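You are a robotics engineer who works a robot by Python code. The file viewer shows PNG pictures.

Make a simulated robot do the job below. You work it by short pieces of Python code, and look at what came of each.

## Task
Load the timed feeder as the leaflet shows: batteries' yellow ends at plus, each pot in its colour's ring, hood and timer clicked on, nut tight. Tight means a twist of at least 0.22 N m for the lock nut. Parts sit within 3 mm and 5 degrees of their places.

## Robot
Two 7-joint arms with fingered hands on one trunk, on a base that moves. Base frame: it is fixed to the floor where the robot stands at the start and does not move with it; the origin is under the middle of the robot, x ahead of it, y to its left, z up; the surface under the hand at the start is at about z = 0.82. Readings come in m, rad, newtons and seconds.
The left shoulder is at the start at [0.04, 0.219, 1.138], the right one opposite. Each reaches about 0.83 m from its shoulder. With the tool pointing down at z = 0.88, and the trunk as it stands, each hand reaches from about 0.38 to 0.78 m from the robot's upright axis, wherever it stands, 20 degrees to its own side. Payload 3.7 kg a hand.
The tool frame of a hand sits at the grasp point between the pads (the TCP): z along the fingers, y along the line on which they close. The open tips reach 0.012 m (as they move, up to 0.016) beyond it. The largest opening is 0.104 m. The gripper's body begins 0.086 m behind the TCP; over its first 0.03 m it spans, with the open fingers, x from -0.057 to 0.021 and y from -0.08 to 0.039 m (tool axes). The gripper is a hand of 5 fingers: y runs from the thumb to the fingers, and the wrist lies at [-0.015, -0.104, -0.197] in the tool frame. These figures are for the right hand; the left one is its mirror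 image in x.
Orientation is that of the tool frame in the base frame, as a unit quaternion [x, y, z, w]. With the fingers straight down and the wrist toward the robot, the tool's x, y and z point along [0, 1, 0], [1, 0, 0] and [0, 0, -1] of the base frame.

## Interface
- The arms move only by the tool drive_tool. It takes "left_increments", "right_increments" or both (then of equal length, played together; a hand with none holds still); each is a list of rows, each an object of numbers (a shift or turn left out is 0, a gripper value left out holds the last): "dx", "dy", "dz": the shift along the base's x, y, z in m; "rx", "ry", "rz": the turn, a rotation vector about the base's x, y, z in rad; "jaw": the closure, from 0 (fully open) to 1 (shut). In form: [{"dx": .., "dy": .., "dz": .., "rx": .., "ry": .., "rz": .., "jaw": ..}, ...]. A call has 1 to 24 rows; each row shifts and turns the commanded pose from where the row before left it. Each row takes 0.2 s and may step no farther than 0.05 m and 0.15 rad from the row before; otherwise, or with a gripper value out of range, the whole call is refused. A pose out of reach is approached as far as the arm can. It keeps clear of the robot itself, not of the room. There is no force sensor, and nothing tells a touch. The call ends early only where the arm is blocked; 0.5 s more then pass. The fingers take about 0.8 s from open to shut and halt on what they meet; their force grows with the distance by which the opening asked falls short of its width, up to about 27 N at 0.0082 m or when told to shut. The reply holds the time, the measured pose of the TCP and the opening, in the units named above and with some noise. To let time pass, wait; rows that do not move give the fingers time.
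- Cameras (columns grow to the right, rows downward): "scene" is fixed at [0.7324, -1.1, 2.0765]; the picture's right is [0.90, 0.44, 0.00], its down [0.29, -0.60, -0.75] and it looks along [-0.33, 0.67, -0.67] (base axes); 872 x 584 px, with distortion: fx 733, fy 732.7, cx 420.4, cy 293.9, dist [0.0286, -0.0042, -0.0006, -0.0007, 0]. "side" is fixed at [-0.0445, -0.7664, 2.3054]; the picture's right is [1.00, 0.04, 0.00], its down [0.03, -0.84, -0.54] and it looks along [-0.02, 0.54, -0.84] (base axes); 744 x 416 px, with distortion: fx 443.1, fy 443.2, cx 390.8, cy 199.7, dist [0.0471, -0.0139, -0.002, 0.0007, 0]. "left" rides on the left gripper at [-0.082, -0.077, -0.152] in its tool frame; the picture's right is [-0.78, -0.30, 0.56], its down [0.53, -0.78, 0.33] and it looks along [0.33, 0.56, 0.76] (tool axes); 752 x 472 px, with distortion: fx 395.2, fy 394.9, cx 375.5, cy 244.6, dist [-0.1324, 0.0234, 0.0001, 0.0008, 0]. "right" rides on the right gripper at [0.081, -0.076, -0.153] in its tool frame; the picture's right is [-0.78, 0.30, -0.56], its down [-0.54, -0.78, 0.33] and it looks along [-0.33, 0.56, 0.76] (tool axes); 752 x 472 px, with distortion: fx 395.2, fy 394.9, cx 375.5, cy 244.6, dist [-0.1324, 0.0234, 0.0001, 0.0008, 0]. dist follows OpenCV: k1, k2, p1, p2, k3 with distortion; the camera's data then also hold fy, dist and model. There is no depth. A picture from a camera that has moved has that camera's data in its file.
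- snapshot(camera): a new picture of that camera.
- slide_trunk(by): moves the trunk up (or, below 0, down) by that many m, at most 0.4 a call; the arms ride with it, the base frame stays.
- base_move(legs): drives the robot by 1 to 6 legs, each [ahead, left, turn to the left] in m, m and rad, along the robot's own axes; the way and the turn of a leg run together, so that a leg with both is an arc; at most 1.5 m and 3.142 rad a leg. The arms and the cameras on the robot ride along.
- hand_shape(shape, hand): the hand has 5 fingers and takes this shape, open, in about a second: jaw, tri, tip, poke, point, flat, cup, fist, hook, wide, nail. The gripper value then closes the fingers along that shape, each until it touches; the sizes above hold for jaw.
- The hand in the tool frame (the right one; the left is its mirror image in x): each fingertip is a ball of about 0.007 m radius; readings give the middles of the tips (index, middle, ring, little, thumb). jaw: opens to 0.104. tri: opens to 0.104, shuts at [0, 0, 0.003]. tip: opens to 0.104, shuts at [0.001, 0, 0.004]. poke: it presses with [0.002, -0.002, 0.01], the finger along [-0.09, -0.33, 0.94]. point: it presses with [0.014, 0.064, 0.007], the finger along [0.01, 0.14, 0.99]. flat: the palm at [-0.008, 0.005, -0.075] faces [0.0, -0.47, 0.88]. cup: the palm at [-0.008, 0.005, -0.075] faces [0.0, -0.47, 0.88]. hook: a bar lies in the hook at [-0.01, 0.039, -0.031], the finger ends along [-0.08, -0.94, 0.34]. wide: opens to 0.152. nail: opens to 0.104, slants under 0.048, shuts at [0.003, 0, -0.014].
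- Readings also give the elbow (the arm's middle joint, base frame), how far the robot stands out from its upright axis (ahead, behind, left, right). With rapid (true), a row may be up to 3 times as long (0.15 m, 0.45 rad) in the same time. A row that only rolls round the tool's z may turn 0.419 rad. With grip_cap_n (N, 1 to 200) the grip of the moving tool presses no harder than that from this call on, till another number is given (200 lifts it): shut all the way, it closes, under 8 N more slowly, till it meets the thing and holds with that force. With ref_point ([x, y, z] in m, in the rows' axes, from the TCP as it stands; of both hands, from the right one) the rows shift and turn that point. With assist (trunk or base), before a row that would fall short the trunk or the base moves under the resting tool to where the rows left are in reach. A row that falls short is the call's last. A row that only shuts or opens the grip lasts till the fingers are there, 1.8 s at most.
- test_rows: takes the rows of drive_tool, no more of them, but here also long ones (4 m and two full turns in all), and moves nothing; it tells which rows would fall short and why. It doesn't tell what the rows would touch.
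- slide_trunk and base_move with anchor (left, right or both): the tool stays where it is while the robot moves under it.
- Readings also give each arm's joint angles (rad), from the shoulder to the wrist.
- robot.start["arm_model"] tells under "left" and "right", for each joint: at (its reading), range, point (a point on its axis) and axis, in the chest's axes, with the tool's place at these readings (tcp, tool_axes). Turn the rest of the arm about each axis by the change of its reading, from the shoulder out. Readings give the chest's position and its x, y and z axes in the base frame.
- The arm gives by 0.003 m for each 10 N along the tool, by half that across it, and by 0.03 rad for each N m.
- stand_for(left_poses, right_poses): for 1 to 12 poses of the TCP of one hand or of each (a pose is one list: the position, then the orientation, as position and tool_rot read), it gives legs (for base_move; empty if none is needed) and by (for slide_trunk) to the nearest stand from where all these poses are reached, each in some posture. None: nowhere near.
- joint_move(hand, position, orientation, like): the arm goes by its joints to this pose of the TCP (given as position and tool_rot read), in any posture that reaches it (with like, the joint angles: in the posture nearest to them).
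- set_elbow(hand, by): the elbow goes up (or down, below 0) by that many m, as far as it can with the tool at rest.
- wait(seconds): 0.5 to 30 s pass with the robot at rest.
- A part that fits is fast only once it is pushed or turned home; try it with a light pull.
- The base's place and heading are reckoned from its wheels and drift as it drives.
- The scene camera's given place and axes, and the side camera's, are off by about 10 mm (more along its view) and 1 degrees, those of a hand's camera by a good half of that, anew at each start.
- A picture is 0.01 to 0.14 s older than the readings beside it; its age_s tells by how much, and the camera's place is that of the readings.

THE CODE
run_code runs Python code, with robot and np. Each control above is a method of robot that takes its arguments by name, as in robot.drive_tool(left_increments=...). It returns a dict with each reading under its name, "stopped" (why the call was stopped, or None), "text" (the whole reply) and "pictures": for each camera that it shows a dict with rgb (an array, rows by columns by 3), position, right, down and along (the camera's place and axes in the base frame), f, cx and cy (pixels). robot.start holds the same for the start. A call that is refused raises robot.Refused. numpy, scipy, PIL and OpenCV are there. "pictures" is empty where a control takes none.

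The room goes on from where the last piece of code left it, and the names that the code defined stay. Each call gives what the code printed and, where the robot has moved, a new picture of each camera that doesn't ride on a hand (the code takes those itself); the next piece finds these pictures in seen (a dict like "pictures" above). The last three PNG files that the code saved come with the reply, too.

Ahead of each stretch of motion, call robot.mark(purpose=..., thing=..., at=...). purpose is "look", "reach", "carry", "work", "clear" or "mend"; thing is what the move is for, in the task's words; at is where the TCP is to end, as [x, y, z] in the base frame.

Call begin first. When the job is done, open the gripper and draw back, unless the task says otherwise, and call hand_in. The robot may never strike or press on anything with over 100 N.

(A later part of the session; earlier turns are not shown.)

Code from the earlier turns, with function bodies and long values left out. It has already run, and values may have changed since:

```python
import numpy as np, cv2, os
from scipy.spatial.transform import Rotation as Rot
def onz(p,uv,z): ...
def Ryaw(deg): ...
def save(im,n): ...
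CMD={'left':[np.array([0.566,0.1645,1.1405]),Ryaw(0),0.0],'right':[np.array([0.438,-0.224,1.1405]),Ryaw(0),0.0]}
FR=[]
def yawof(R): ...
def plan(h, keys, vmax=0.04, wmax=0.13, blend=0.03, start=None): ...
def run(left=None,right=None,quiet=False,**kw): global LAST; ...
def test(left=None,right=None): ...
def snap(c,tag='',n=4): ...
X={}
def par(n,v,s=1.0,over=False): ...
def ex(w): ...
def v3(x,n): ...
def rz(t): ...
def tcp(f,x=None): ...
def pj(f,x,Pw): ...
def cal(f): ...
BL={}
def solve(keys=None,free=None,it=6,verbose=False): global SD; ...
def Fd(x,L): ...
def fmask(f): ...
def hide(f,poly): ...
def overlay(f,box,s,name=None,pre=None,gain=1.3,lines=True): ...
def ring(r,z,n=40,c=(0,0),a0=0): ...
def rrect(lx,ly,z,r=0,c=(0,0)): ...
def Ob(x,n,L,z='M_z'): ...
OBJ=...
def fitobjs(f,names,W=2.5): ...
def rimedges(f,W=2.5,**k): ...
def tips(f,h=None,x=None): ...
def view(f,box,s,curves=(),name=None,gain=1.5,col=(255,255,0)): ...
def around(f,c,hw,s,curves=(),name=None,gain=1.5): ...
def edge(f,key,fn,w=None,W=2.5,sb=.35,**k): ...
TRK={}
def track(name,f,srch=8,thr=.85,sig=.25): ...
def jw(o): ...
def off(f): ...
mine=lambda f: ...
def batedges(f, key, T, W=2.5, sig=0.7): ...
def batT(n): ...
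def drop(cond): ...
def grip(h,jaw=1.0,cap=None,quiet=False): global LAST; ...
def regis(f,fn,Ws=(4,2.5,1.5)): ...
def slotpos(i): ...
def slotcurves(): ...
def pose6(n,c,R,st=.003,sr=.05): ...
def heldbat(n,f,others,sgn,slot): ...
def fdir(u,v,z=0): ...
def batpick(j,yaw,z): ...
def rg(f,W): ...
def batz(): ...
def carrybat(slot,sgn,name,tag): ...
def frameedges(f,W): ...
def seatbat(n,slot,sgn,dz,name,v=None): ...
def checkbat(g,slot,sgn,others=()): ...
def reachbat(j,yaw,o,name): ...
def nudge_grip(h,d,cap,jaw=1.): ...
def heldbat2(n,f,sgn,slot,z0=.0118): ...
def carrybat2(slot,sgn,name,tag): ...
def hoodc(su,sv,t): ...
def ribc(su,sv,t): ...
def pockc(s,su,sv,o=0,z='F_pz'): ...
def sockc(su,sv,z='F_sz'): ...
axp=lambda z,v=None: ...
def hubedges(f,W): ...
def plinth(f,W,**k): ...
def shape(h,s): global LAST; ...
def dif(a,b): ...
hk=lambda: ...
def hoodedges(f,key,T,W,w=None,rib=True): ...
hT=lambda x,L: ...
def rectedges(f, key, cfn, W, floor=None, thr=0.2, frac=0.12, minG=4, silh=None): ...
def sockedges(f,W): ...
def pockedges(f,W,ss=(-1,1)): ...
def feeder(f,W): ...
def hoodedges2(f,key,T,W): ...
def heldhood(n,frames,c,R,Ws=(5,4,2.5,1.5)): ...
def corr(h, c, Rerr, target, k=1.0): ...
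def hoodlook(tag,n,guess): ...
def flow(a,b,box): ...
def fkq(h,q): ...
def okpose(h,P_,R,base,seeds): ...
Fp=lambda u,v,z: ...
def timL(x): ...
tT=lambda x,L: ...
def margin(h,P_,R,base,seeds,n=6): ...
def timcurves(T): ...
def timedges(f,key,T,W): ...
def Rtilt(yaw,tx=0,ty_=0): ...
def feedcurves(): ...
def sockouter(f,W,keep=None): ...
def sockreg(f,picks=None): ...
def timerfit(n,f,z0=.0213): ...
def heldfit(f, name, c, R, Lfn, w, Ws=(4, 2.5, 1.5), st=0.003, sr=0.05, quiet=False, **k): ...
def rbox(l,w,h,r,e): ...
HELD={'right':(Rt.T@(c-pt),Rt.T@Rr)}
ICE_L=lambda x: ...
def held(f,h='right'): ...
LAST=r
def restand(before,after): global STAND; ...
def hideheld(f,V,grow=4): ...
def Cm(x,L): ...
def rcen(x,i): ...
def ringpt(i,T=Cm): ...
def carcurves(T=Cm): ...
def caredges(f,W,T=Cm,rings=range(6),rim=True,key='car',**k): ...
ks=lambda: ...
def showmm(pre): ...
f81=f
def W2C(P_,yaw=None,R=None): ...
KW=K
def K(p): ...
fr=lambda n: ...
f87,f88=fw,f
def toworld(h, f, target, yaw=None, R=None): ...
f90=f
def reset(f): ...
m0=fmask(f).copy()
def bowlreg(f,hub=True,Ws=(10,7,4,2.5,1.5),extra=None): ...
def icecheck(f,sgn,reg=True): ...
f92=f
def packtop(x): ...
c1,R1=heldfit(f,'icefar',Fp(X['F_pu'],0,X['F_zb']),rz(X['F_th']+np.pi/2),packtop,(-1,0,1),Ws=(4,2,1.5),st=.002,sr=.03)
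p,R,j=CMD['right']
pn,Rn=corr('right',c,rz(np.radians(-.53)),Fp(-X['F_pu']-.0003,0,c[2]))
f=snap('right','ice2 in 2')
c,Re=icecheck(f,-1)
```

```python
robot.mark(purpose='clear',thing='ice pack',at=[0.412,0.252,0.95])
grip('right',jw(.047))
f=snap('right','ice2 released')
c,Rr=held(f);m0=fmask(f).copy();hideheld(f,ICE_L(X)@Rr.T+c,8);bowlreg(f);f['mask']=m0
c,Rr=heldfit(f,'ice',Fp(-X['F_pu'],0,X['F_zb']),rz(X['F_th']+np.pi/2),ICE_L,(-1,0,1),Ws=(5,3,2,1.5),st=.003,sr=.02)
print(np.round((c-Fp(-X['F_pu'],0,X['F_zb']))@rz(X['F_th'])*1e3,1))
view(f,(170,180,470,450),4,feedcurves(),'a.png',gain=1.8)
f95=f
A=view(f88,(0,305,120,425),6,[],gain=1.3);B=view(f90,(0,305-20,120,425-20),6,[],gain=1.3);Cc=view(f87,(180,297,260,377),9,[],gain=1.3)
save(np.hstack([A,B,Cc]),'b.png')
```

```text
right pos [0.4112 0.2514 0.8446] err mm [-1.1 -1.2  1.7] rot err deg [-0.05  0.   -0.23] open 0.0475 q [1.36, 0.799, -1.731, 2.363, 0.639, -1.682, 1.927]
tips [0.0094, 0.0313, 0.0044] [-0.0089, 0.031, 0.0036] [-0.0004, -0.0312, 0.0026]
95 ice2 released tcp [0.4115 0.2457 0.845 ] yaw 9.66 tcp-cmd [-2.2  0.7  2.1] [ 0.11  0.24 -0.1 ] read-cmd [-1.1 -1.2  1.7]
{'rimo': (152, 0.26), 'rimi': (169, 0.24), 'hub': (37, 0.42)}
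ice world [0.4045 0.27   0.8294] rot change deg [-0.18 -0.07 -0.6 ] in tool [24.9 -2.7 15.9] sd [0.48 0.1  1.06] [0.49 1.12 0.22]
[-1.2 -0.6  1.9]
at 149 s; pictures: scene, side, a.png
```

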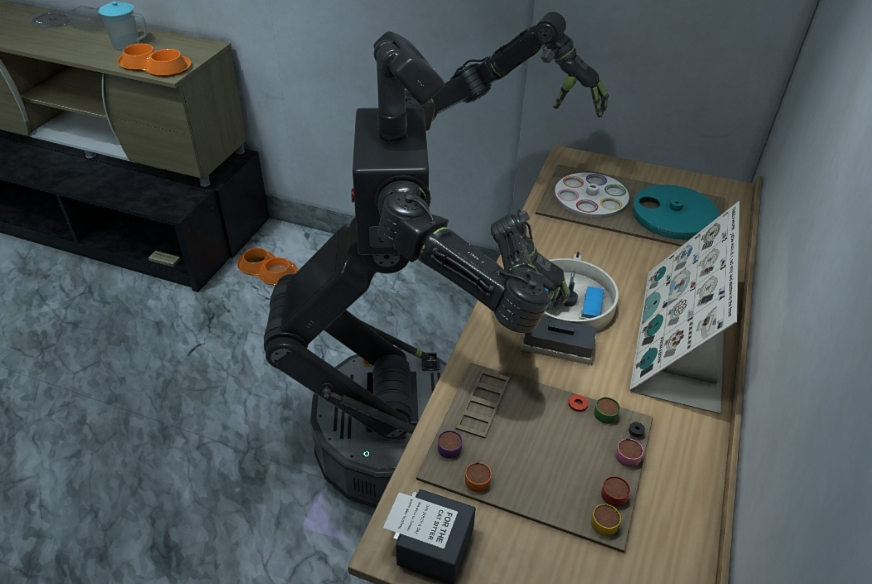

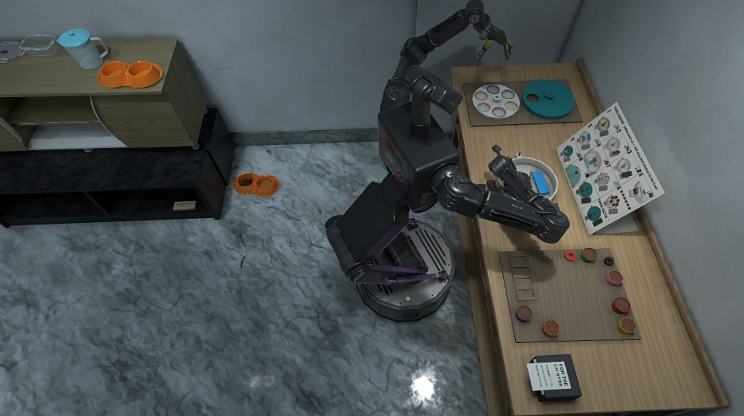

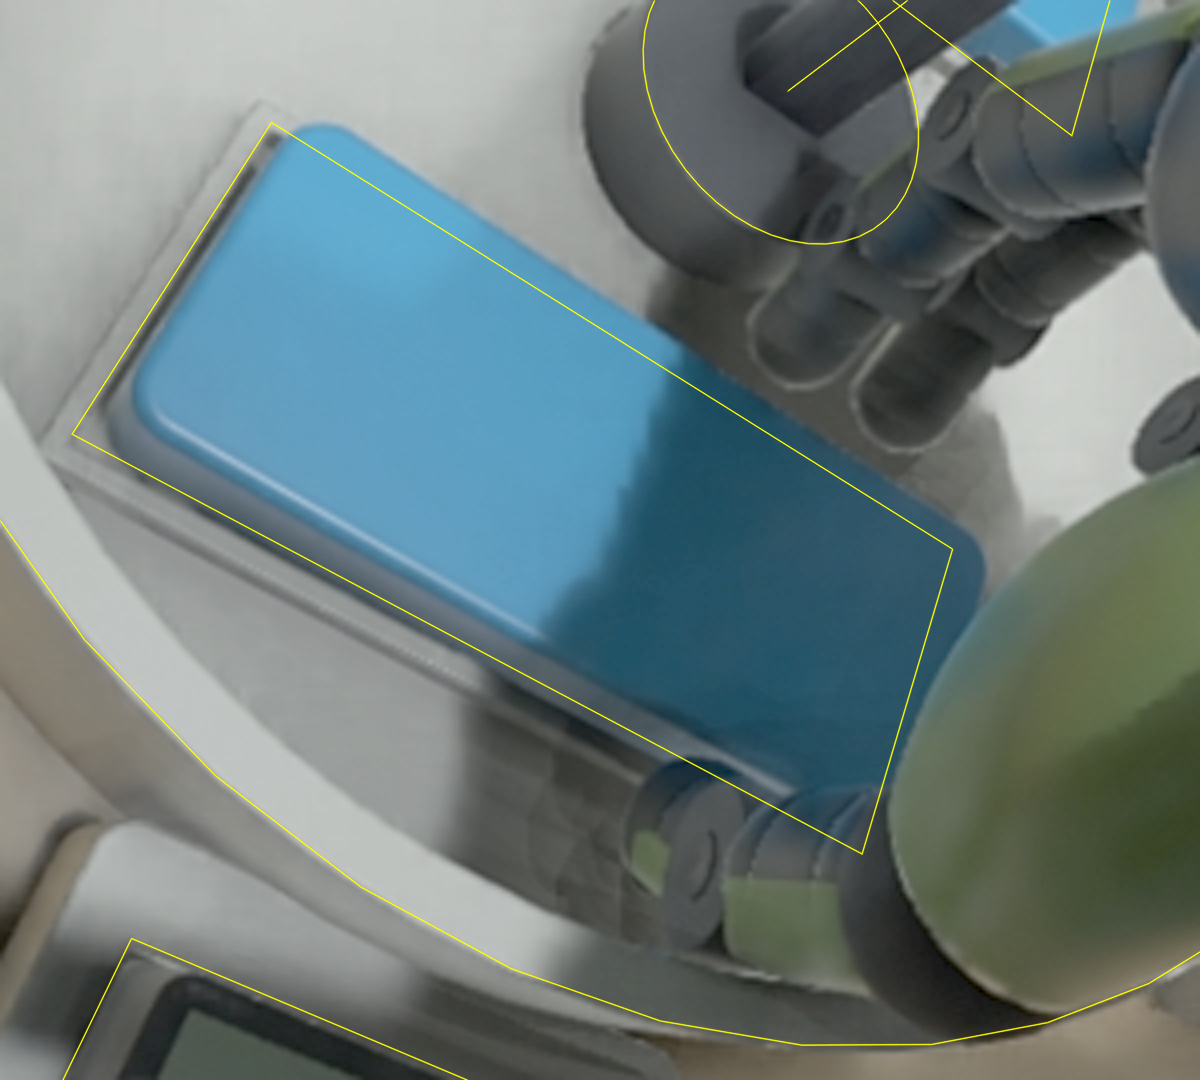

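```python
c=[X['wash_x'],X['wash_y'],X['M_z']+.005]
A=around(f88,c,62,6,[],gain=1.2);B=around(f90,c,62,6,[],gain=1.2)
save(np.hstack([A,B]),'a.png')
A=around(f87,c,40,9,[],gain=1.2);B=around(FR[77],c,40,9,[],gain=1.2)
save(np.hstack([A,B]),'b.png')
A=view(f92,(330,110,490,250),5,[],gain=2.2);B=view(f81,(330,110,490,250),5,[],gain=2.2)
save(np.hstack([A,B]),'c.png')
```

```text
at 149 s; pictures: a.png, b.png, c.png
```

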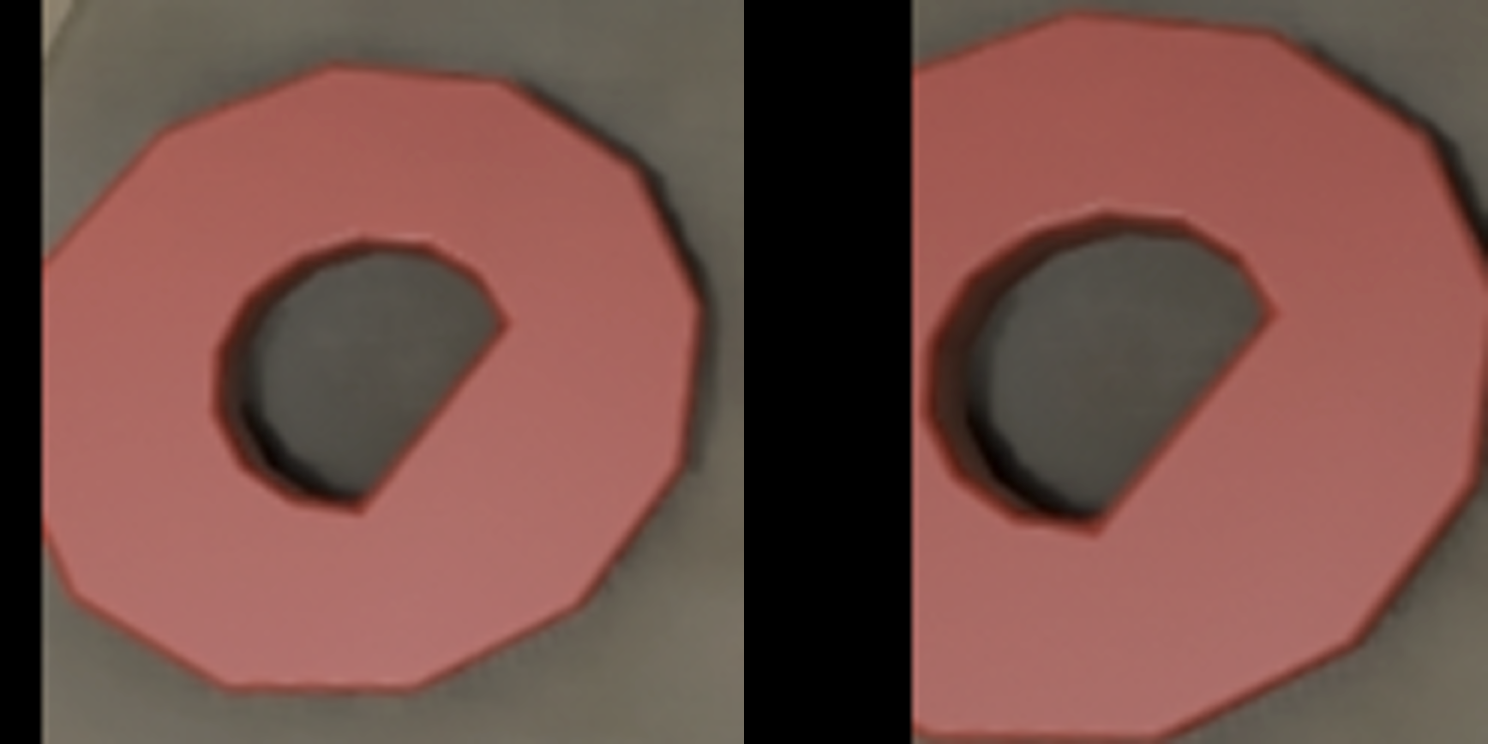

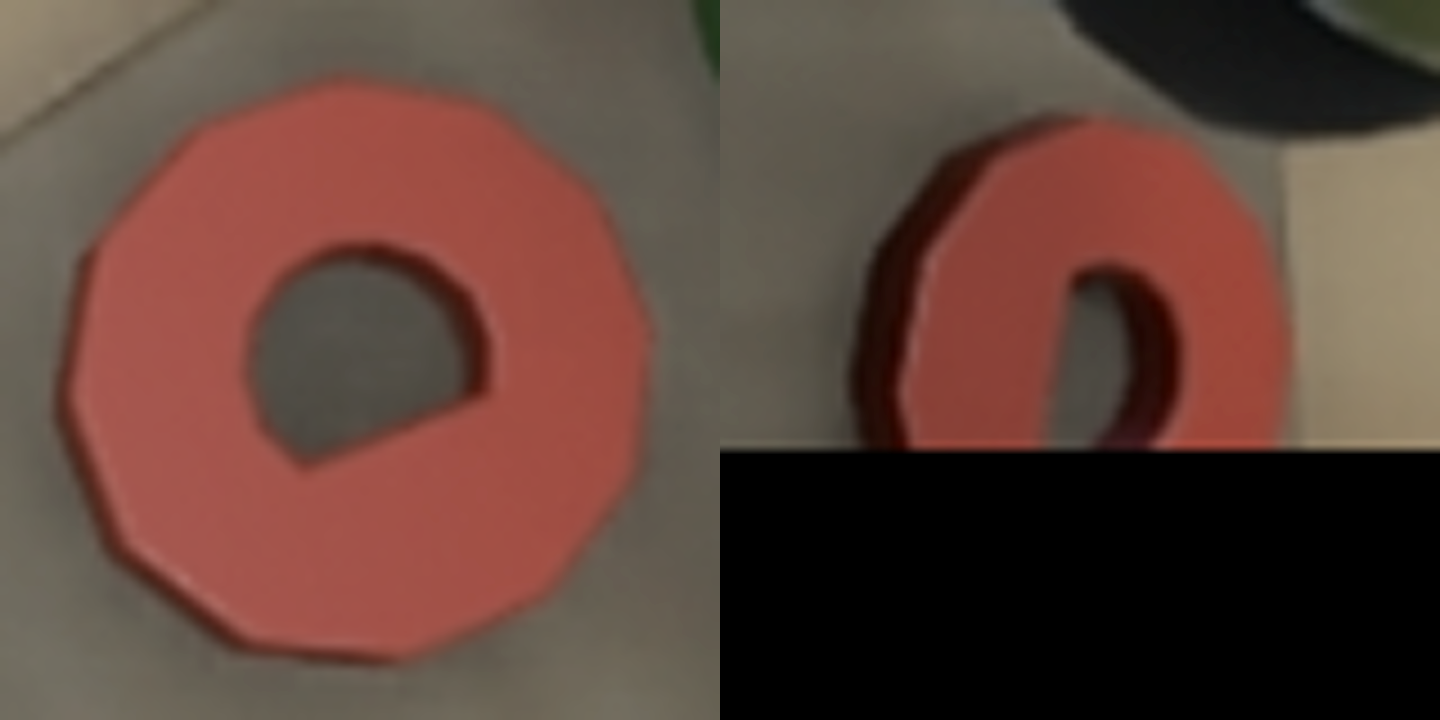

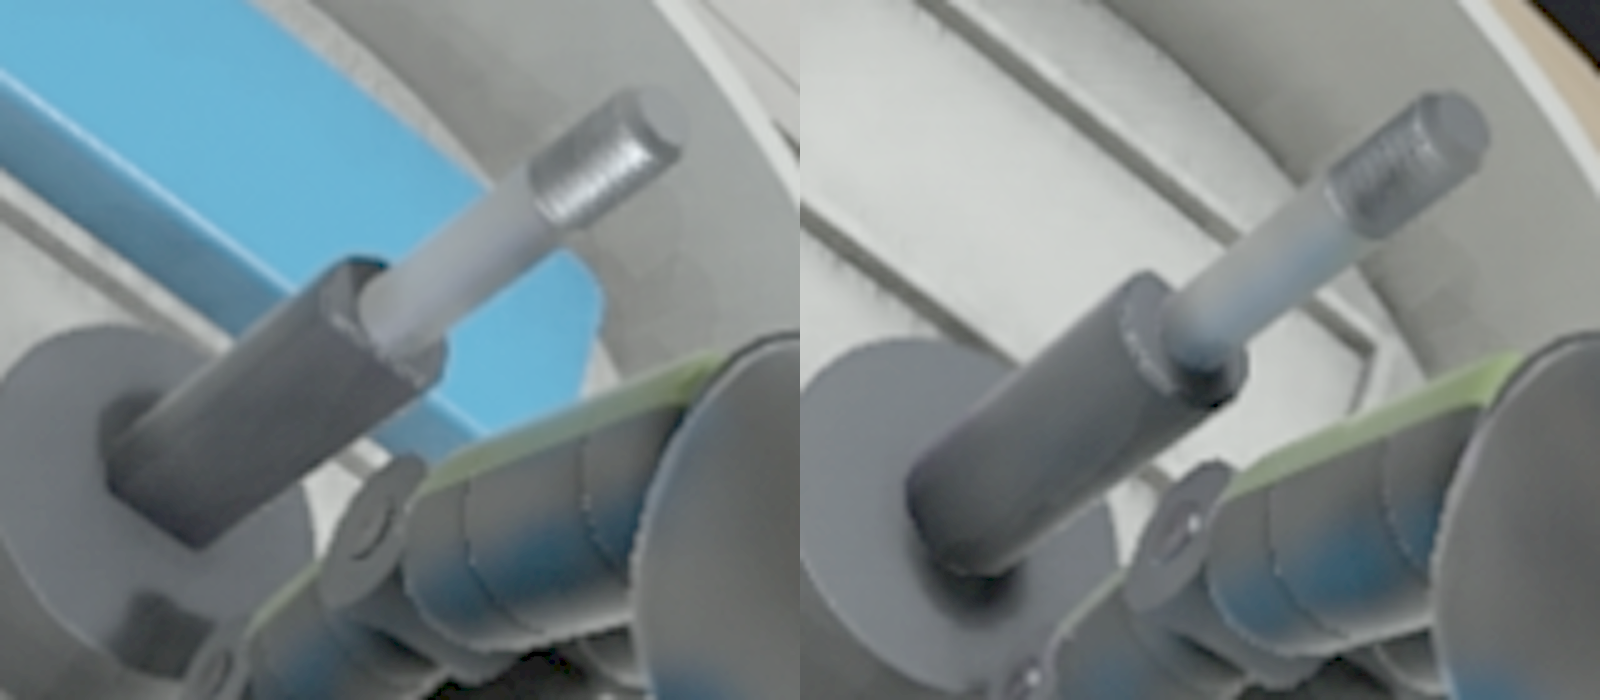

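```python
drop(lambda k:str(k[1])[0]=='H')
def poly(r,z,n,a0): return ring(r,z,n,(0,0),a0)
def dsec(r,fl,z,n=24):
    a=np.arccos(fl/r);t=np.linspace(a,2*np.pi-a,n);return np.c_[r*np.cos(t),r*np.sin(t),np.full(n,z)]
g=cal(f88);z=X['M_z']+.007
u0=np.round(pj(f88,X,[X['wash_x'],X['wash_y'],X['M_z']+.005])[0])-62
a,b=[np.ravel(onz(g,u0+np.array(q)/6-.42,z)) for q in((505,322),(362,510))];cw=np.array([X['wash_x'],X['wash_y'],z]);mid=(a+b)/2-cw
print(a-cw,b-cw,np.linalg.norm(a-b),np.degrees(np.arctan2(mid[1],mid[0])),np.degrees(np.arctan2(*(a-b)[1::-1]))-90,np.linalg.norm(mid))
par('wash_th',np.arctan2(*(a-b)[1::-1])-np.pi/2,.1,True);par('W_hr',.0082,.002);par('W_hf',.0048,.002);X['wash_r']=.0205
WL=lambda x:np.vstack([poly(x['wash_r'],0,12,np.pi/12),poly(x['wash_r'],x['wash_h'],12,np.pi/12)])
OBJ['wash']=(lambda x:Ob(x,'wash',WL(x)),(2,-1,-1))
wf=[k[2] for k in BL if k[1]=='wash'];print(wf)
def washedges(f,W,T=lambda x,L:Ob(x,'wash',L),key='wash'):
    edge(f,key,lambda x:T(x,WL(x)),(2,-1,-1),W,hull=True,sig=.5,step=2.5)
    if f['cam']!='scene': edge(f,key+'h',lambda x:T(x,dsec(x['W_hr'],x['W_hf'],x['wash_h'])),(-1,0,0),min(W,2.5),closed=True,step=2,minG=5,sb=.2)
for W in (3,2,1.5):
    for i in wf+[77]: washedges(FR[i],W)
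    solve([k for k in BL if str(k[1]).startswith('wash')],lambda n:n.startswith(('wash','W_','f77_')),4)
showmm('wash');showmm('W_')
par('F_df',.004,.002);par('F_dth',np.pi,.05)
def shaftV(x): return Fd(x,np.vstack([dsec(x['F_dr'],x['F_df'],x['F_hz']),dsec(x['F_dr'],x['F_df'],x['F_dz'])])@rz(x['F_dth']).T)
def studV(x): return Fd(x,np.vstack([ring(x['F_tr'],x['F_tz']-.011),ring(x['F_tr'],x['F_tz'])]))
def cl(V): return np.vstack([V,V[:1]])
def shaftcurves():
    D=rz(X['F_dth']).T
    return [cl(Fd(X,dsec(X['F_dr'],X['F_df'],z)@D)) for z in (X['F_hz'],X['F_dz'])]+[cl(Fd(X,ring(X['F_tr'],z))) for z in (X['F_tz'],X['F_tz']-.011)]
A=view(f92,(330,110,490,250),5,shaftcurves(),gain=2.2);B=view(f81,(330,110,490,250),5,shaftcurves(),gain=2.2)
save(np.hstack([A,B]),'c.png')
wc=lambda:[cl(Ob(X,'wash',poly(X['wash_r'],X['wash_h'],12,np.pi/12))),cl(Ob(X,'wash',dsec(X['W_hr'],X['W_hf'],X['wash_h'])))]
A=around(f88,c,62,6,wc(),gain=1.2) if False else around(f88,cw,62,6,wc(),gain=1.2);B=around(f87,cw,41,9,wc(),gain=1.2)
save(np.hstack([A[:738],B]),'a.png')
```

```text
[ 0.0061 -0.0061  0.    ] [-0.008  -0.0035  0.    ] 0.01436631063517562 -101.21534373948215 -100.70073570368166 0.0048821863205805284
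[2, 3, 4, 5, 6, 8, 24, 34, 37, 39, 42, 87, 88, 90, 91]
wash_x=589.57±0.01  wash_y=-28.49±0.01  wash_th=-101.73±0.15  wash_r=20.85±0.06  wash_h=7.15±0.04
W_hr=8.80±0.04  W_hf=5.36±0.04
at 149 s; pictures: c.png, a.png
```

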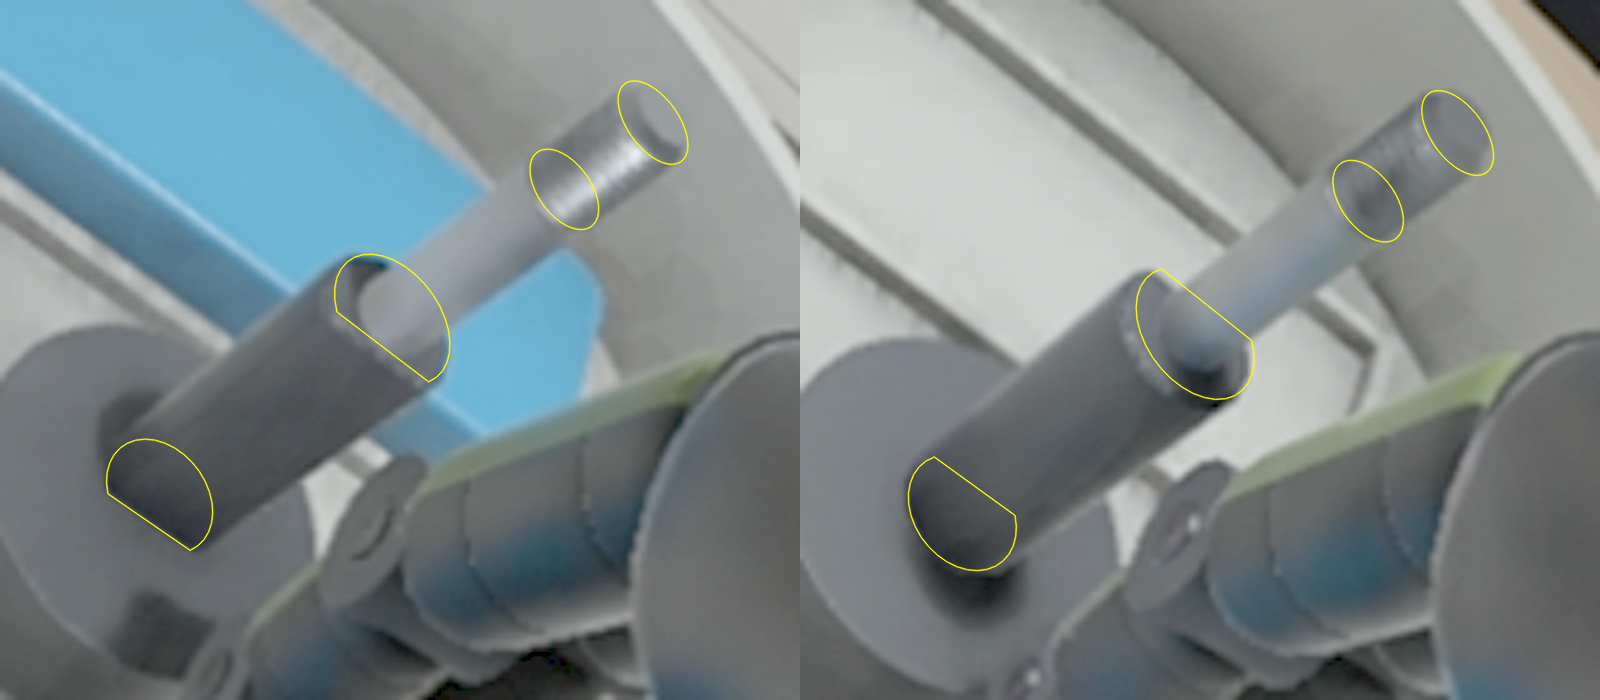

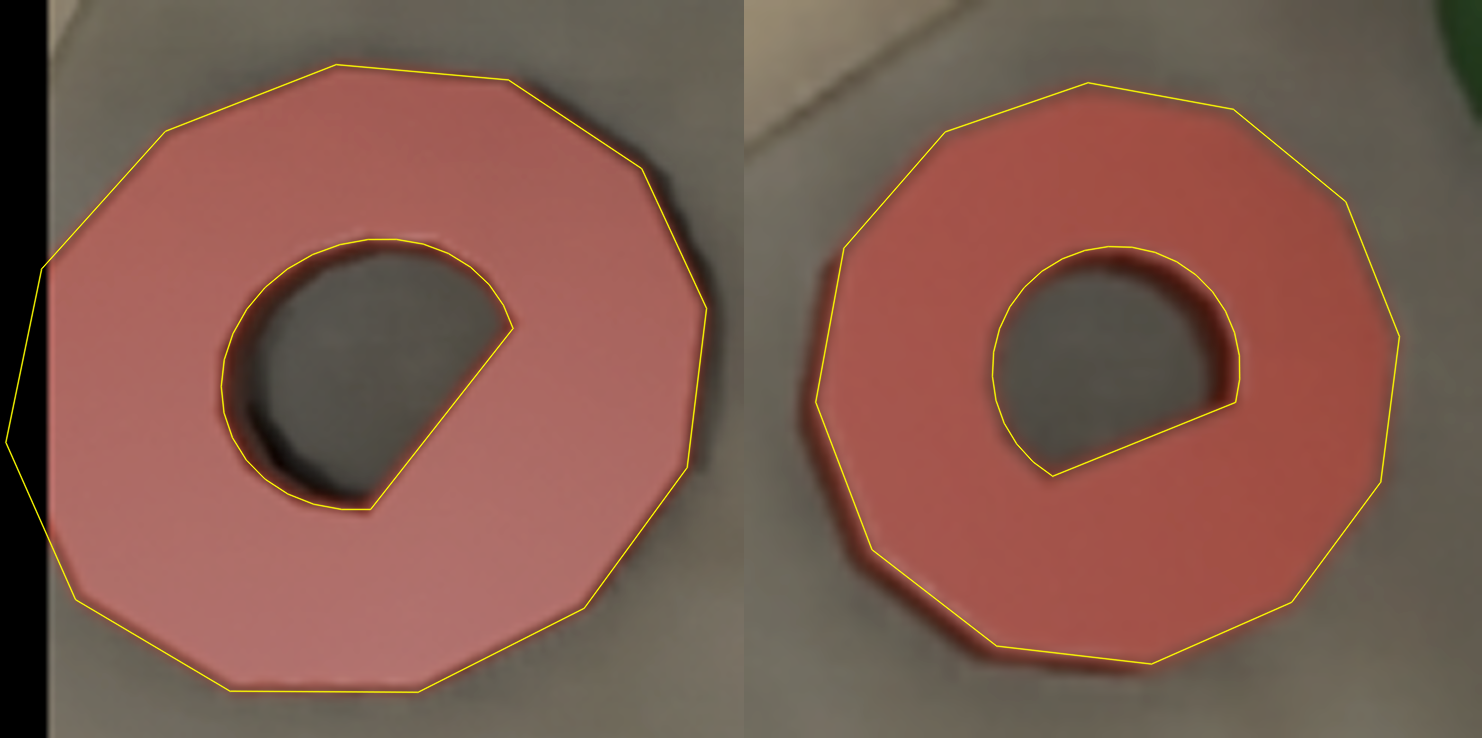

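```python
def shaftedges(f,W=1.5):
    edge(f,'shaftflat',lambda x:Fd(x,dsec(x['F_dr'],x['F_df'],x['F_hz'])[[-1,0]]*[1,.8,1]@rz(x['F_dth']).T),(-1,-1,-1),W,step=1.5,minG=2,sb=.5)
for q in FR[92:96]: shaftedges(q)
solve([k for k in BL if k[1]=='shaftflat'],lambda n:n in('F_df','F_dth'),4);print(X['F_df'],np.degrees(X['F_dth']),np.degrees(SD['F_dth']))
yw=np.degrees(X['wash_th'])+180
Rw=Rtilt(yw,1.4,0)
print('tip heights',(np.array(LAST['right_fingertips'])@Rw.T)[[0,1,4],2],(np.array(LAST['right_fingertips'])@Rtilt(yw,-1.4,0).T)[[0,1,4],2])
```

```text
0.003985098893052087 180.05256120937312 1.0496763845755461
tip heights [-0.0052 -0.0044 -0.0018] [-0.0036 -0.0028 -0.0034]
at 149 s; pictures: none, as the robot has not moved
```

```python
Rw=Rtilt(yw,-1.4,0)
gw=np.array([X['wash_x'],X['wash_y'],0])+Ryaw(yw)@[0,.0015,0]
p,R,j=CMD['right']
pl=plan('right',[(p+[0,0,.03],None,None,.015),(p+[0,0,.095],None,None,.035),KW((0.47,0.215,0.957),14),KW((0.555,0.09,0.95),52,jw(.054)),KW((gw[0]-.005,gw[1]+.015,0.925),R=Rw),KW((gw[0],gw[1],0.89),R=Rw,v=.03),KW((gw[0],gw[1],0.862),R=Rw,v=.015)],vmax=.045)
for q in pl: print(np.round(q[0],3),round(yawof(q[1]),1))
t=test(right=pl)
if 'every row is in reach' in t['text'] and len(pl)<=24:
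    robot.mark(purpose='reach',thing='washer',at=[float(v) for v in W2C((gw[0],gw[1],.843),0)[0]])
    r=run(right=pl)
    f=snap('right','washer hover')
    def matreg(f,names,Ws=(8,5,3,2)):
        def fn(f,W):
            fitobjs(f,[n for n in names if n!='wash'],W)
            if 'wash' in names: washedges(f,W)
        o=regis(f,fn,Ws);print({k[1]:(len(BL[k][0](X)),round(float(np.sqrt(np.mean(BL[k][0](X)**2))),2)) for k in mine(f)});return o
    matreg(f,['wash','green','nut','pink'])
    overlay(f,(0,0,752,472),2,'r.png')
```

```text
[0.412 0.253 0.848] 10.2
[0.412 0.253 0.861] 10.2
[0.412 0.253 0.881] 10.2
[0.412 0.253 0.913] 10.2
[0.426 0.245 0.94 ] 11.2
[0.458 0.227 0.953] 14.3
[0.482 0.204 0.956] 20.1
[0.498 0.18  0.955] 27.4
[0.515 0.156 0.953] 34.8
[0.531 0.132 0.952] 42.1
[0.548 0.108 0.95 ] 49.4
[0.56  0.082 0.946] 56.7
[0.568 0.054 0.939] 64.1
[0.577 0.025 0.932] 71.4
[0.585 0.    0.921] 77.2
[ 0.589 -0.014  0.899] 78.7
[ 0.591 -0.018  0.88 ] 78.7
[ 0.591 -0.018  0.867] 78.7
[ 0.591 -0.018  0.862] 78.7
19 rows: every row is in reach
right fingertips at the last pose, as now bent (base frame): [[0.587, 0.013, 0.86], [0.605, 0.01, 0.86], [0.613, -0.031, 0.92], [0.624, -0.035, 0.926], [0.584, -0.05, 0.859]]
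t 154.1 rows 19
right pos [ 0.589  -0.0178  0.8631] err mm [-1.6  0.3  1.1] rot err deg [ 0.13  0.36 -0.18] open 0.0533 q [1.302, 1.538, -1.536, 1.468, 2.225, -1.007, -1.196]
96 washer hover tcp [ 0.589  -0.0278  0.8631] yaw 78.04 tcp-cmd [-0.8 -0.8  1.1] [ 0.13  0.43 -0.22] read-cmd [-1.6  0.3  1.1]
{'wash': (91, 0.28), 'washh': (47, 0.23)}
at 154 s; pictures: scene, side, r.png
```

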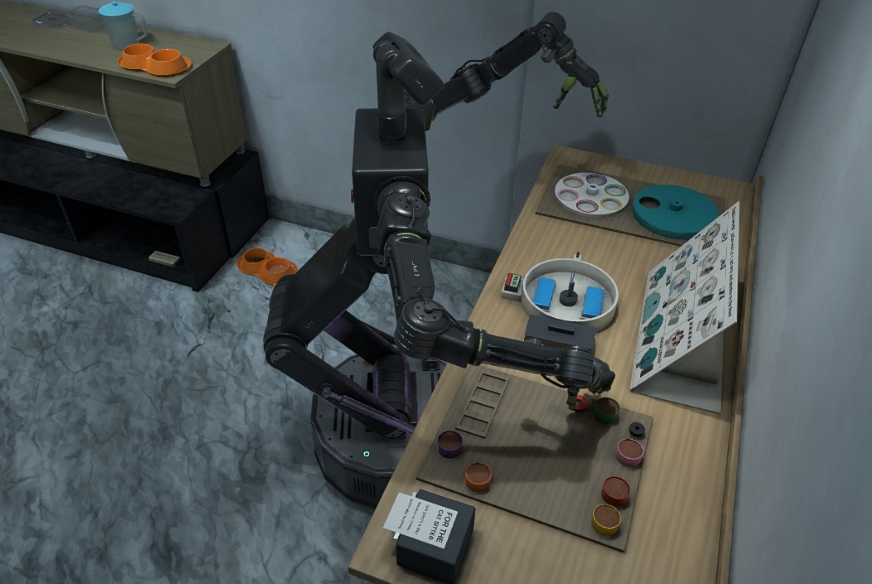

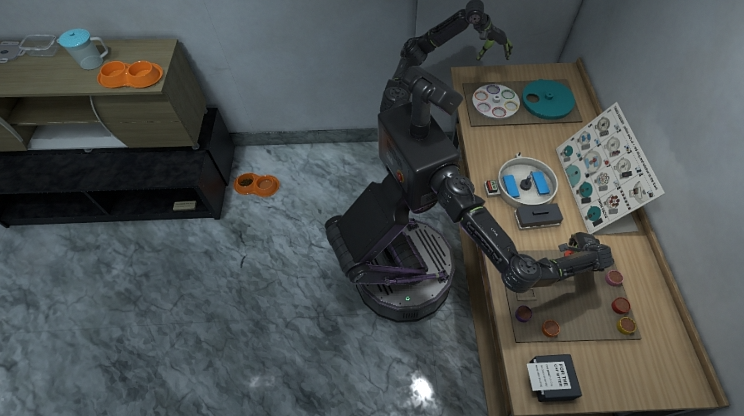

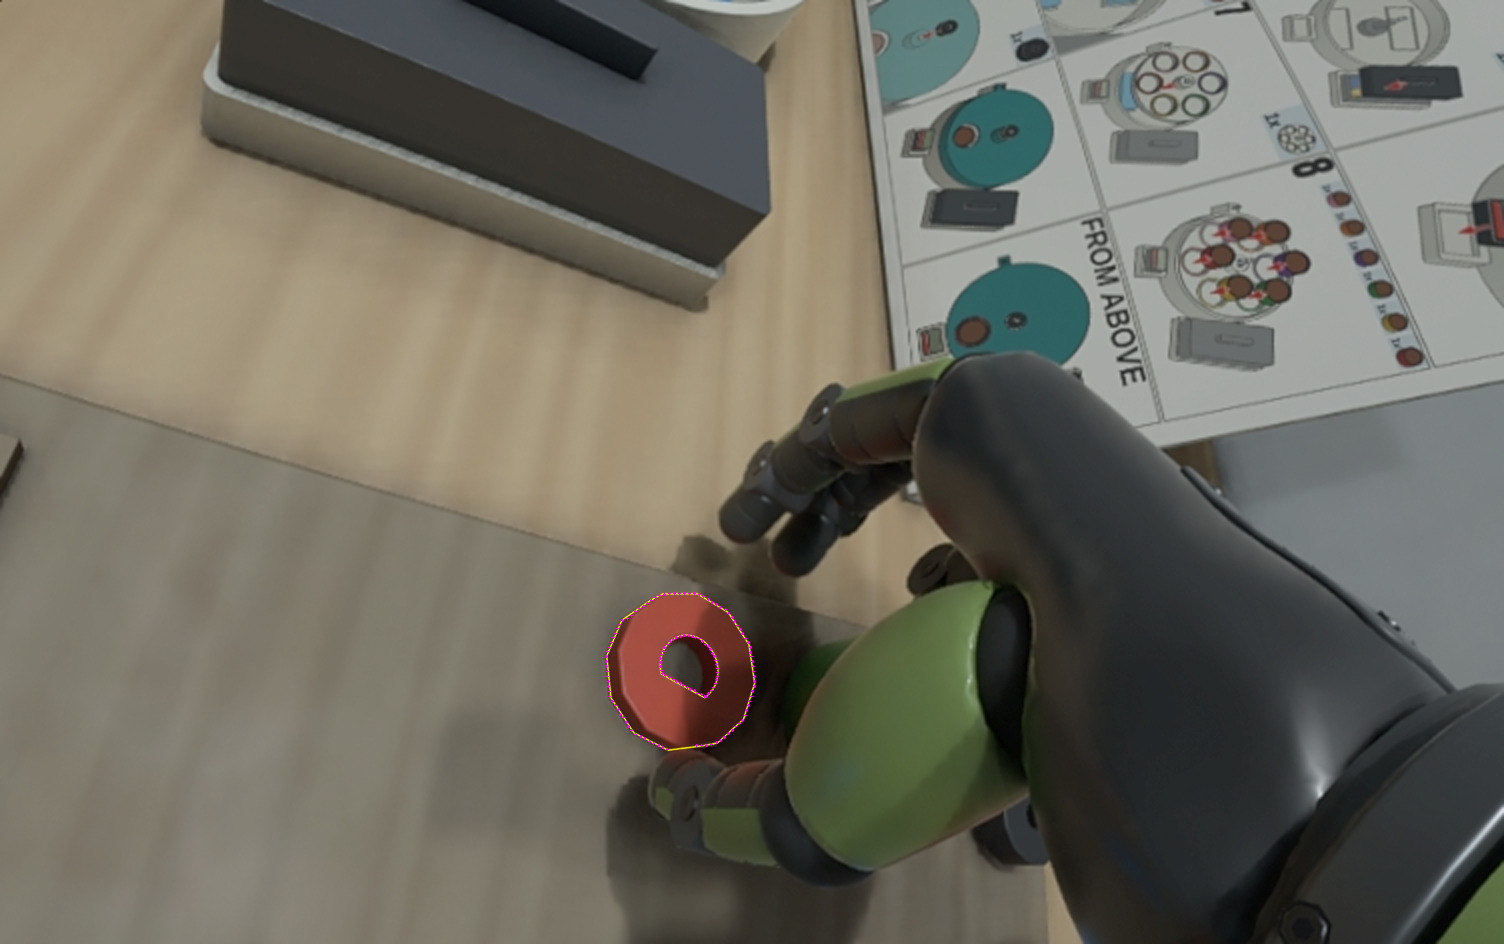

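```python
f96=f
print([np.round(np.ravel(onz(cal(f),np.array(q)/2,X['M_z'])),4) for q in((600,550),(760,598))])
pn,Rn=toworld('right',f,gw+[0,0,.8428],R=Rw)
r=run(right=plan('right',[(pn,Rn,None,.008)]))
f=snap('right','washer down')
matreg(f,['wash'],(4,2.5,1.5));print(tips(f)[[0,1,4]])
```

```text
[array([ 0.561 , -0.0022,  0.8306]), array([0.6138, 0.0008, 0.8306])]
t 155.6 rows 5
right pos [ 0.5906 -0.0192  0.8435] err mm [-0.8 -1.9  1.8] rot err deg [ 0.33  0.32 -0.4 ] open 0.0533 q [1.262, 1.52, -1.557, 1.445, 2.262, -0.956, -1.253]
97 washer down tcp [ 0.5911 -0.0266  0.8432] yaw 78.12 tcp-cmd [ 0.4 -0.4  1.5] [ 0.4   0.4  -0.36] read-cmd [-0.8 -1.9  1.8]
{'wash': (103, 0.31), 'washh': (50, 0.33)}
[[ 0.589   0.0086  0.8396]
 [ 0.607   0.0048  0.8403]
 [ 0.5847 -0.0606  0.8393]]
at 156 s; pictures: scene, side
```

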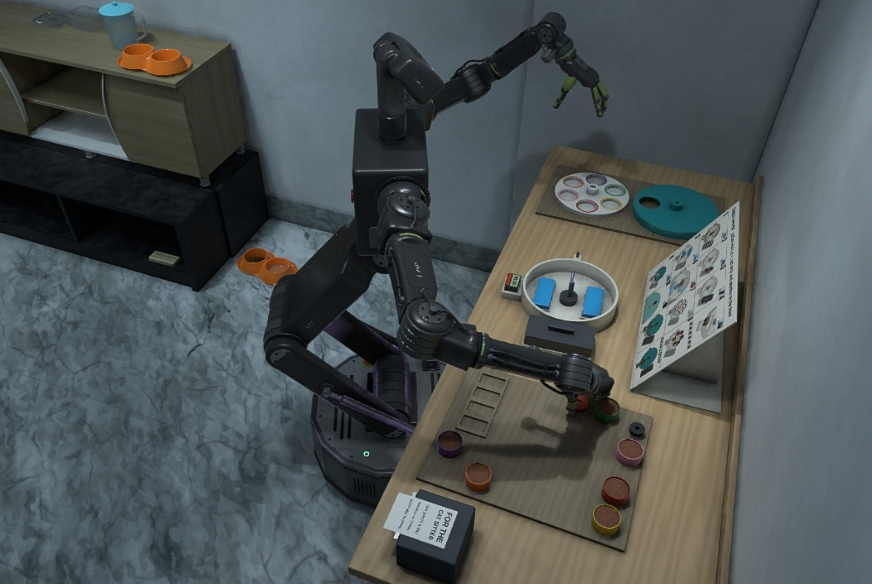

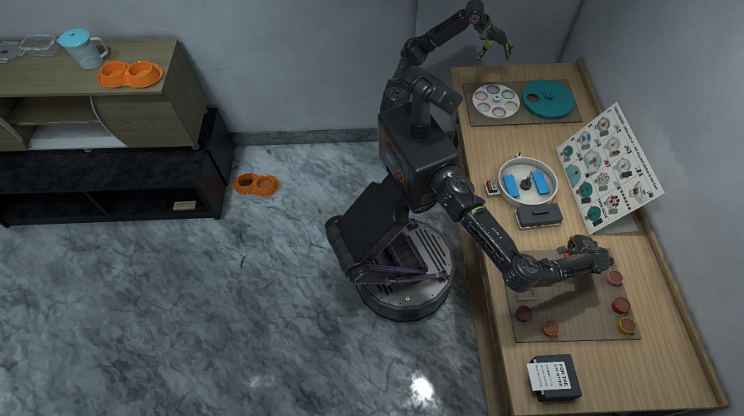

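```python
f97=f
nudge_grip('right',np.array([-0.001,0,-0.0012]),8)
f=snap('right','washer gripped')
def washheld(f,c,R,st=.002,sr=.05,Ws=(4,2.5,1.5)):
    n=f"Hw{f['id']}";T=pose6(n,c,R,st,sr)
    for W in Ws:
        washedges(f,W,T,n);solve([k for k in mine(f) if str(k[1]).startswith(n)],lambda m:m.startswith(n+'_'),4)
    cc=v3(X,n+'_p');RR=ex(v3(X,n+'_r'))@R;pt,Rt=tcp(f);HELD['right']=(Rt.T@(cc-pt),Rt.T@RR)
    print('washer',cc,'tilt',np.round(np.degrees(RR[:2,2]),2),'dir',round(np.degrees(np.arctan2(RR[1,0],RR[0,0])),2),'in tool',np.round(HELD['right'][0]*1e3,1),'sd',np.round([SD[f'{n}_p{i}']*1e3 for i in range(3)],2),np.round([np.degrees(SD[f'{n}_r{i}']) for i in range(3)],2))
    return cc,RR
for q in (f96,f97,f): print(sum(track(k,q,10,.8) for k in TRK),end=' ');plinth(q,4)
for q in (f96,f97,f):
    solve(mine(q),lambda n:n.startswith(f"f{q['id']}_"),4);off(q)
c,Rr=washheld(f,np.array([X['wash_x'],X['wash_y'],X['M_z']]),rz(X['wash_th']))
print(tips(f)[[0,1,4]])
overlay(f,(270,230,450,420),5,'r.png',gain=1.6)
```

```text
t 157.3 rows 3
right pos [ 0.5901 -0.0181  0.843 ] err mm [-0.3 -0.8  2.5] rot err deg [ 0.33  0.32 -0.4 ] open 0.0354 q [1.26, 1.524, -1.557, 1.45, 2.26, -0.953, -1.25]
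tips [[0.0093, 0.0221, 0.0038], [-0.0087, 0.0223, 0.0041], [0.0003, -0.0273, 0.0033]]
17 16 16 96 washer hover tcp [ 0.5888 -0.0279  0.8639] yaw 78.26 tcp-cmd [-1.1 -0.9  1.9] [-0.14  0.85  0.01] read-cmd [-1.6  0.3  1.1]
97 washer down tcp [ 0.5909 -0.0267  0.8436] yaw 78.32 tcp-cmd [ 0.2 -0.5  1.9] [ 0.29  0.74 -0.15] read-cmd [-0.8 -1.9  1.8]
98 washer gripped tcp [ 0.5886 -0.0266  0.8433] yaw 78.14 tcp-cmd [-1.2 -0.4  2.8] [ 0.27  0.63 -0.34] read-cmd [-0.3 -0.8  2.5]
washer [ 0.5883 -0.0293  0.8311] tilt [-1.04  1.  ] dir -102.62 in tool [-0.3 -3.  12.1] sd [0.55 0.33 0.94] [0.52 0.47 0.56]
[[ 0.584  -0.003   0.8401]
 [ 0.6017 -0.0065  0.8398]
 [ 0.5827 -0.0532  0.8393]]
at 157 s; pictures: scene, side, r.png
```

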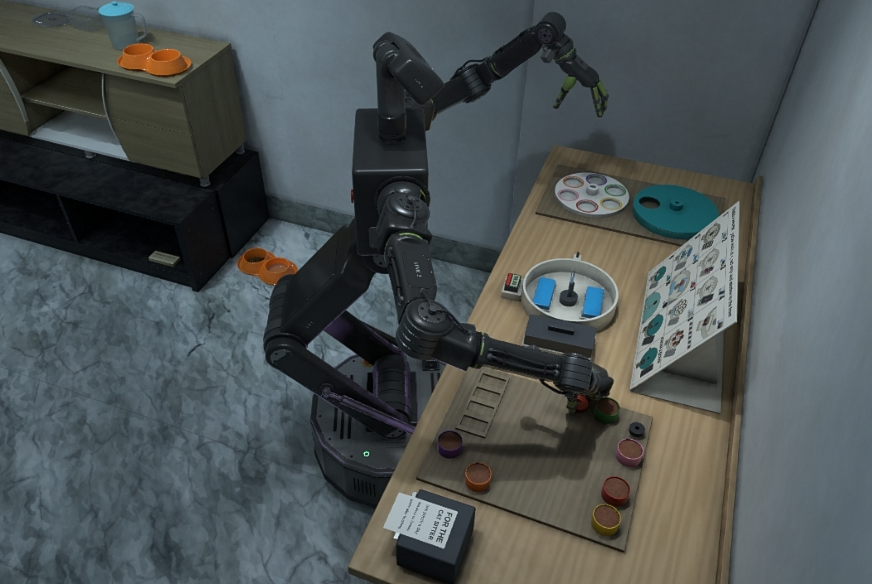

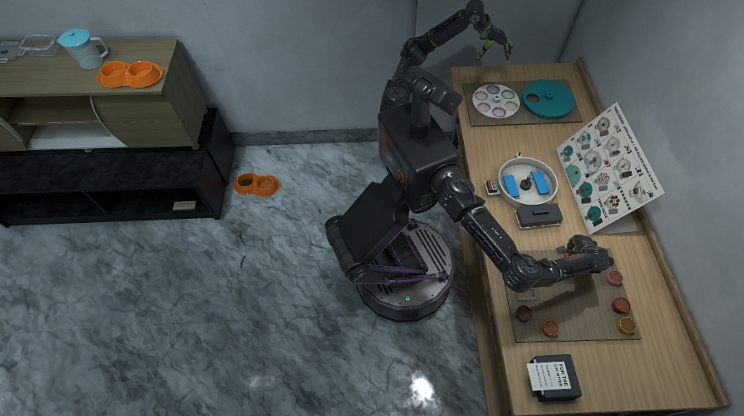

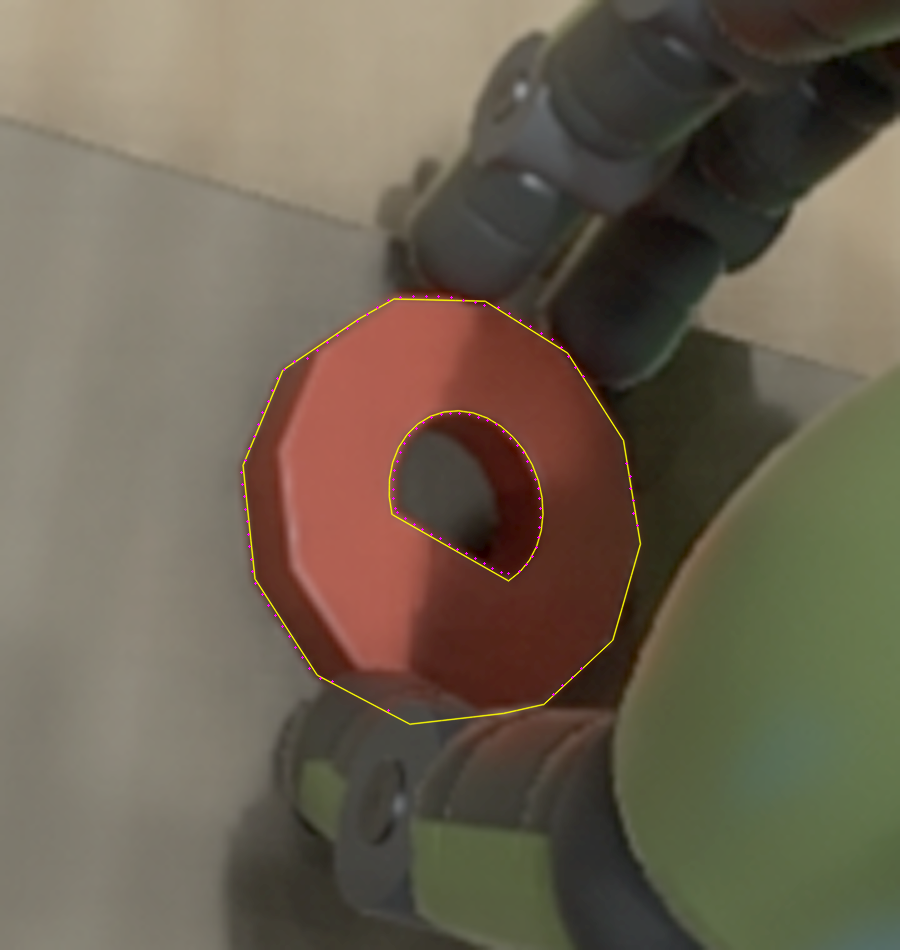

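```python
f98=f
Rg=rz(X['F_th']+np.pi)
pn,Rn=corr('right',np.array([c[0],c[1],X['M_z']])-[0,0,.001],rz(np.arctan2(Rr[1,0],Rr[0,0]))@Rg.T,Fp(0,0,X['F_tz']+.007))
p,R,j=CMD['right'];print(pn,yawof(Rn))
robot.mark(purpose='carry',thing='washer',at=[float(pn[0]),float(pn[1]),0.857])
r=run(right=[(p+[0,0,.005],R,j),(p+[0,0,.013],R,j),(p+[0,0,.021],R,j)])
f=snap('right','washer lifted');c,Rr=held(f);c,Rr=washheld(f,c,Rr)
if r['right_opening']>.033 and abs(HELD['right'][0][2]-.012)<.003:
    pl=plan('right',[(p+[0,0.01,.07],None,None,.03),((0.565,0.10,0.955),52,None),((0.49,0.25,0.962),Rn,None),(pn+[0,0,.018],Rn,None,.03),(pn,Rn,None,.012)],vmax=.045)
    t=test(right=pl)
    if 'every row is in reach' in t['text']:
        r=run(right=pl);f=snap('right','washer over stud')
        c,Rr=held(f);m0=fmask(f).copy();hideheld(f,WL(X)@Rr.T+c,5);bowlreg(f);f['mask']=m0
        c,Rr=held(f);c,Rr=washheld(f,c,Rr)
        print('washer - axis',np.round((c-Fp(0,0,X['F_tz']))@rz(X['F_th'])*1e3,1))
overlay(f,(0,0,752,472),2,'r.png')
view(f,(250,250,450,450),5,shaftcurves(),'a.png',gain=1.6)
```

```text
[0.4673 0.2889 0.941 ] 11.290911270941262
t 158.3 rows 3
right pos [ 0.5875 -0.0182  0.8626] err mm [-2.9 -0.9  1.1] rot err deg [ 0.33  0.32 -0.4 ] open 0.0339 q [1.286, 1.545, -1.524, 1.477, 2.229, -0.995, -1.204]
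washer [ 0.5874 -0.0304  0.8515] tilt [-2.27  1.28] dir -103.58 in tool [-0.1 -2.8 11. ] sd [0.57 0.35 0.96] [0.59 0.55 0.6 ]
16 rows: every row is in reach
right fingertips at the last pose, as now bent (base frame): [[0.487, 0.301, 0.939], [0.49, 0.284, 0.939], [0.464, 0.262, 1.006], [0.465, 0.251, 1.011], [0.439, 0.283, 0.938]]
t 162.5 rows 16
right pos [0.4685 0.2873 0.9422] err mm [ 1.2 -1.6  1.2] rot err deg [ 0.15 -0.05  0.16] open 0.0333 q [1.487, 0.761, -1.456, 2.196, 0.881, -1.742, 1.648]
100 washer over stud tcp [0.4683 0.2815 0.9428] yaw 11.05 tcp-cmd [-0.7  0.6  1.8] [0.31 0.19 0.2 ] read-cmd [ 1.2 -1.7  1.2]
{'rimo': (95, 0.21), 'rimi': (96, 0.23), 'hub': (9, 0.14)}
washer [0.4661 0.281  0.9304] tilt [1.1  3.28] dir -169.63 in tool [-0.  -2.5 12.4] sd [0.58 0.44 1.08] [0.58 0.62 0.62]
washer - axis [ 0.5 -0.2  7.3]
at 163 s; pictures: scene, side, r.png, a.png
```

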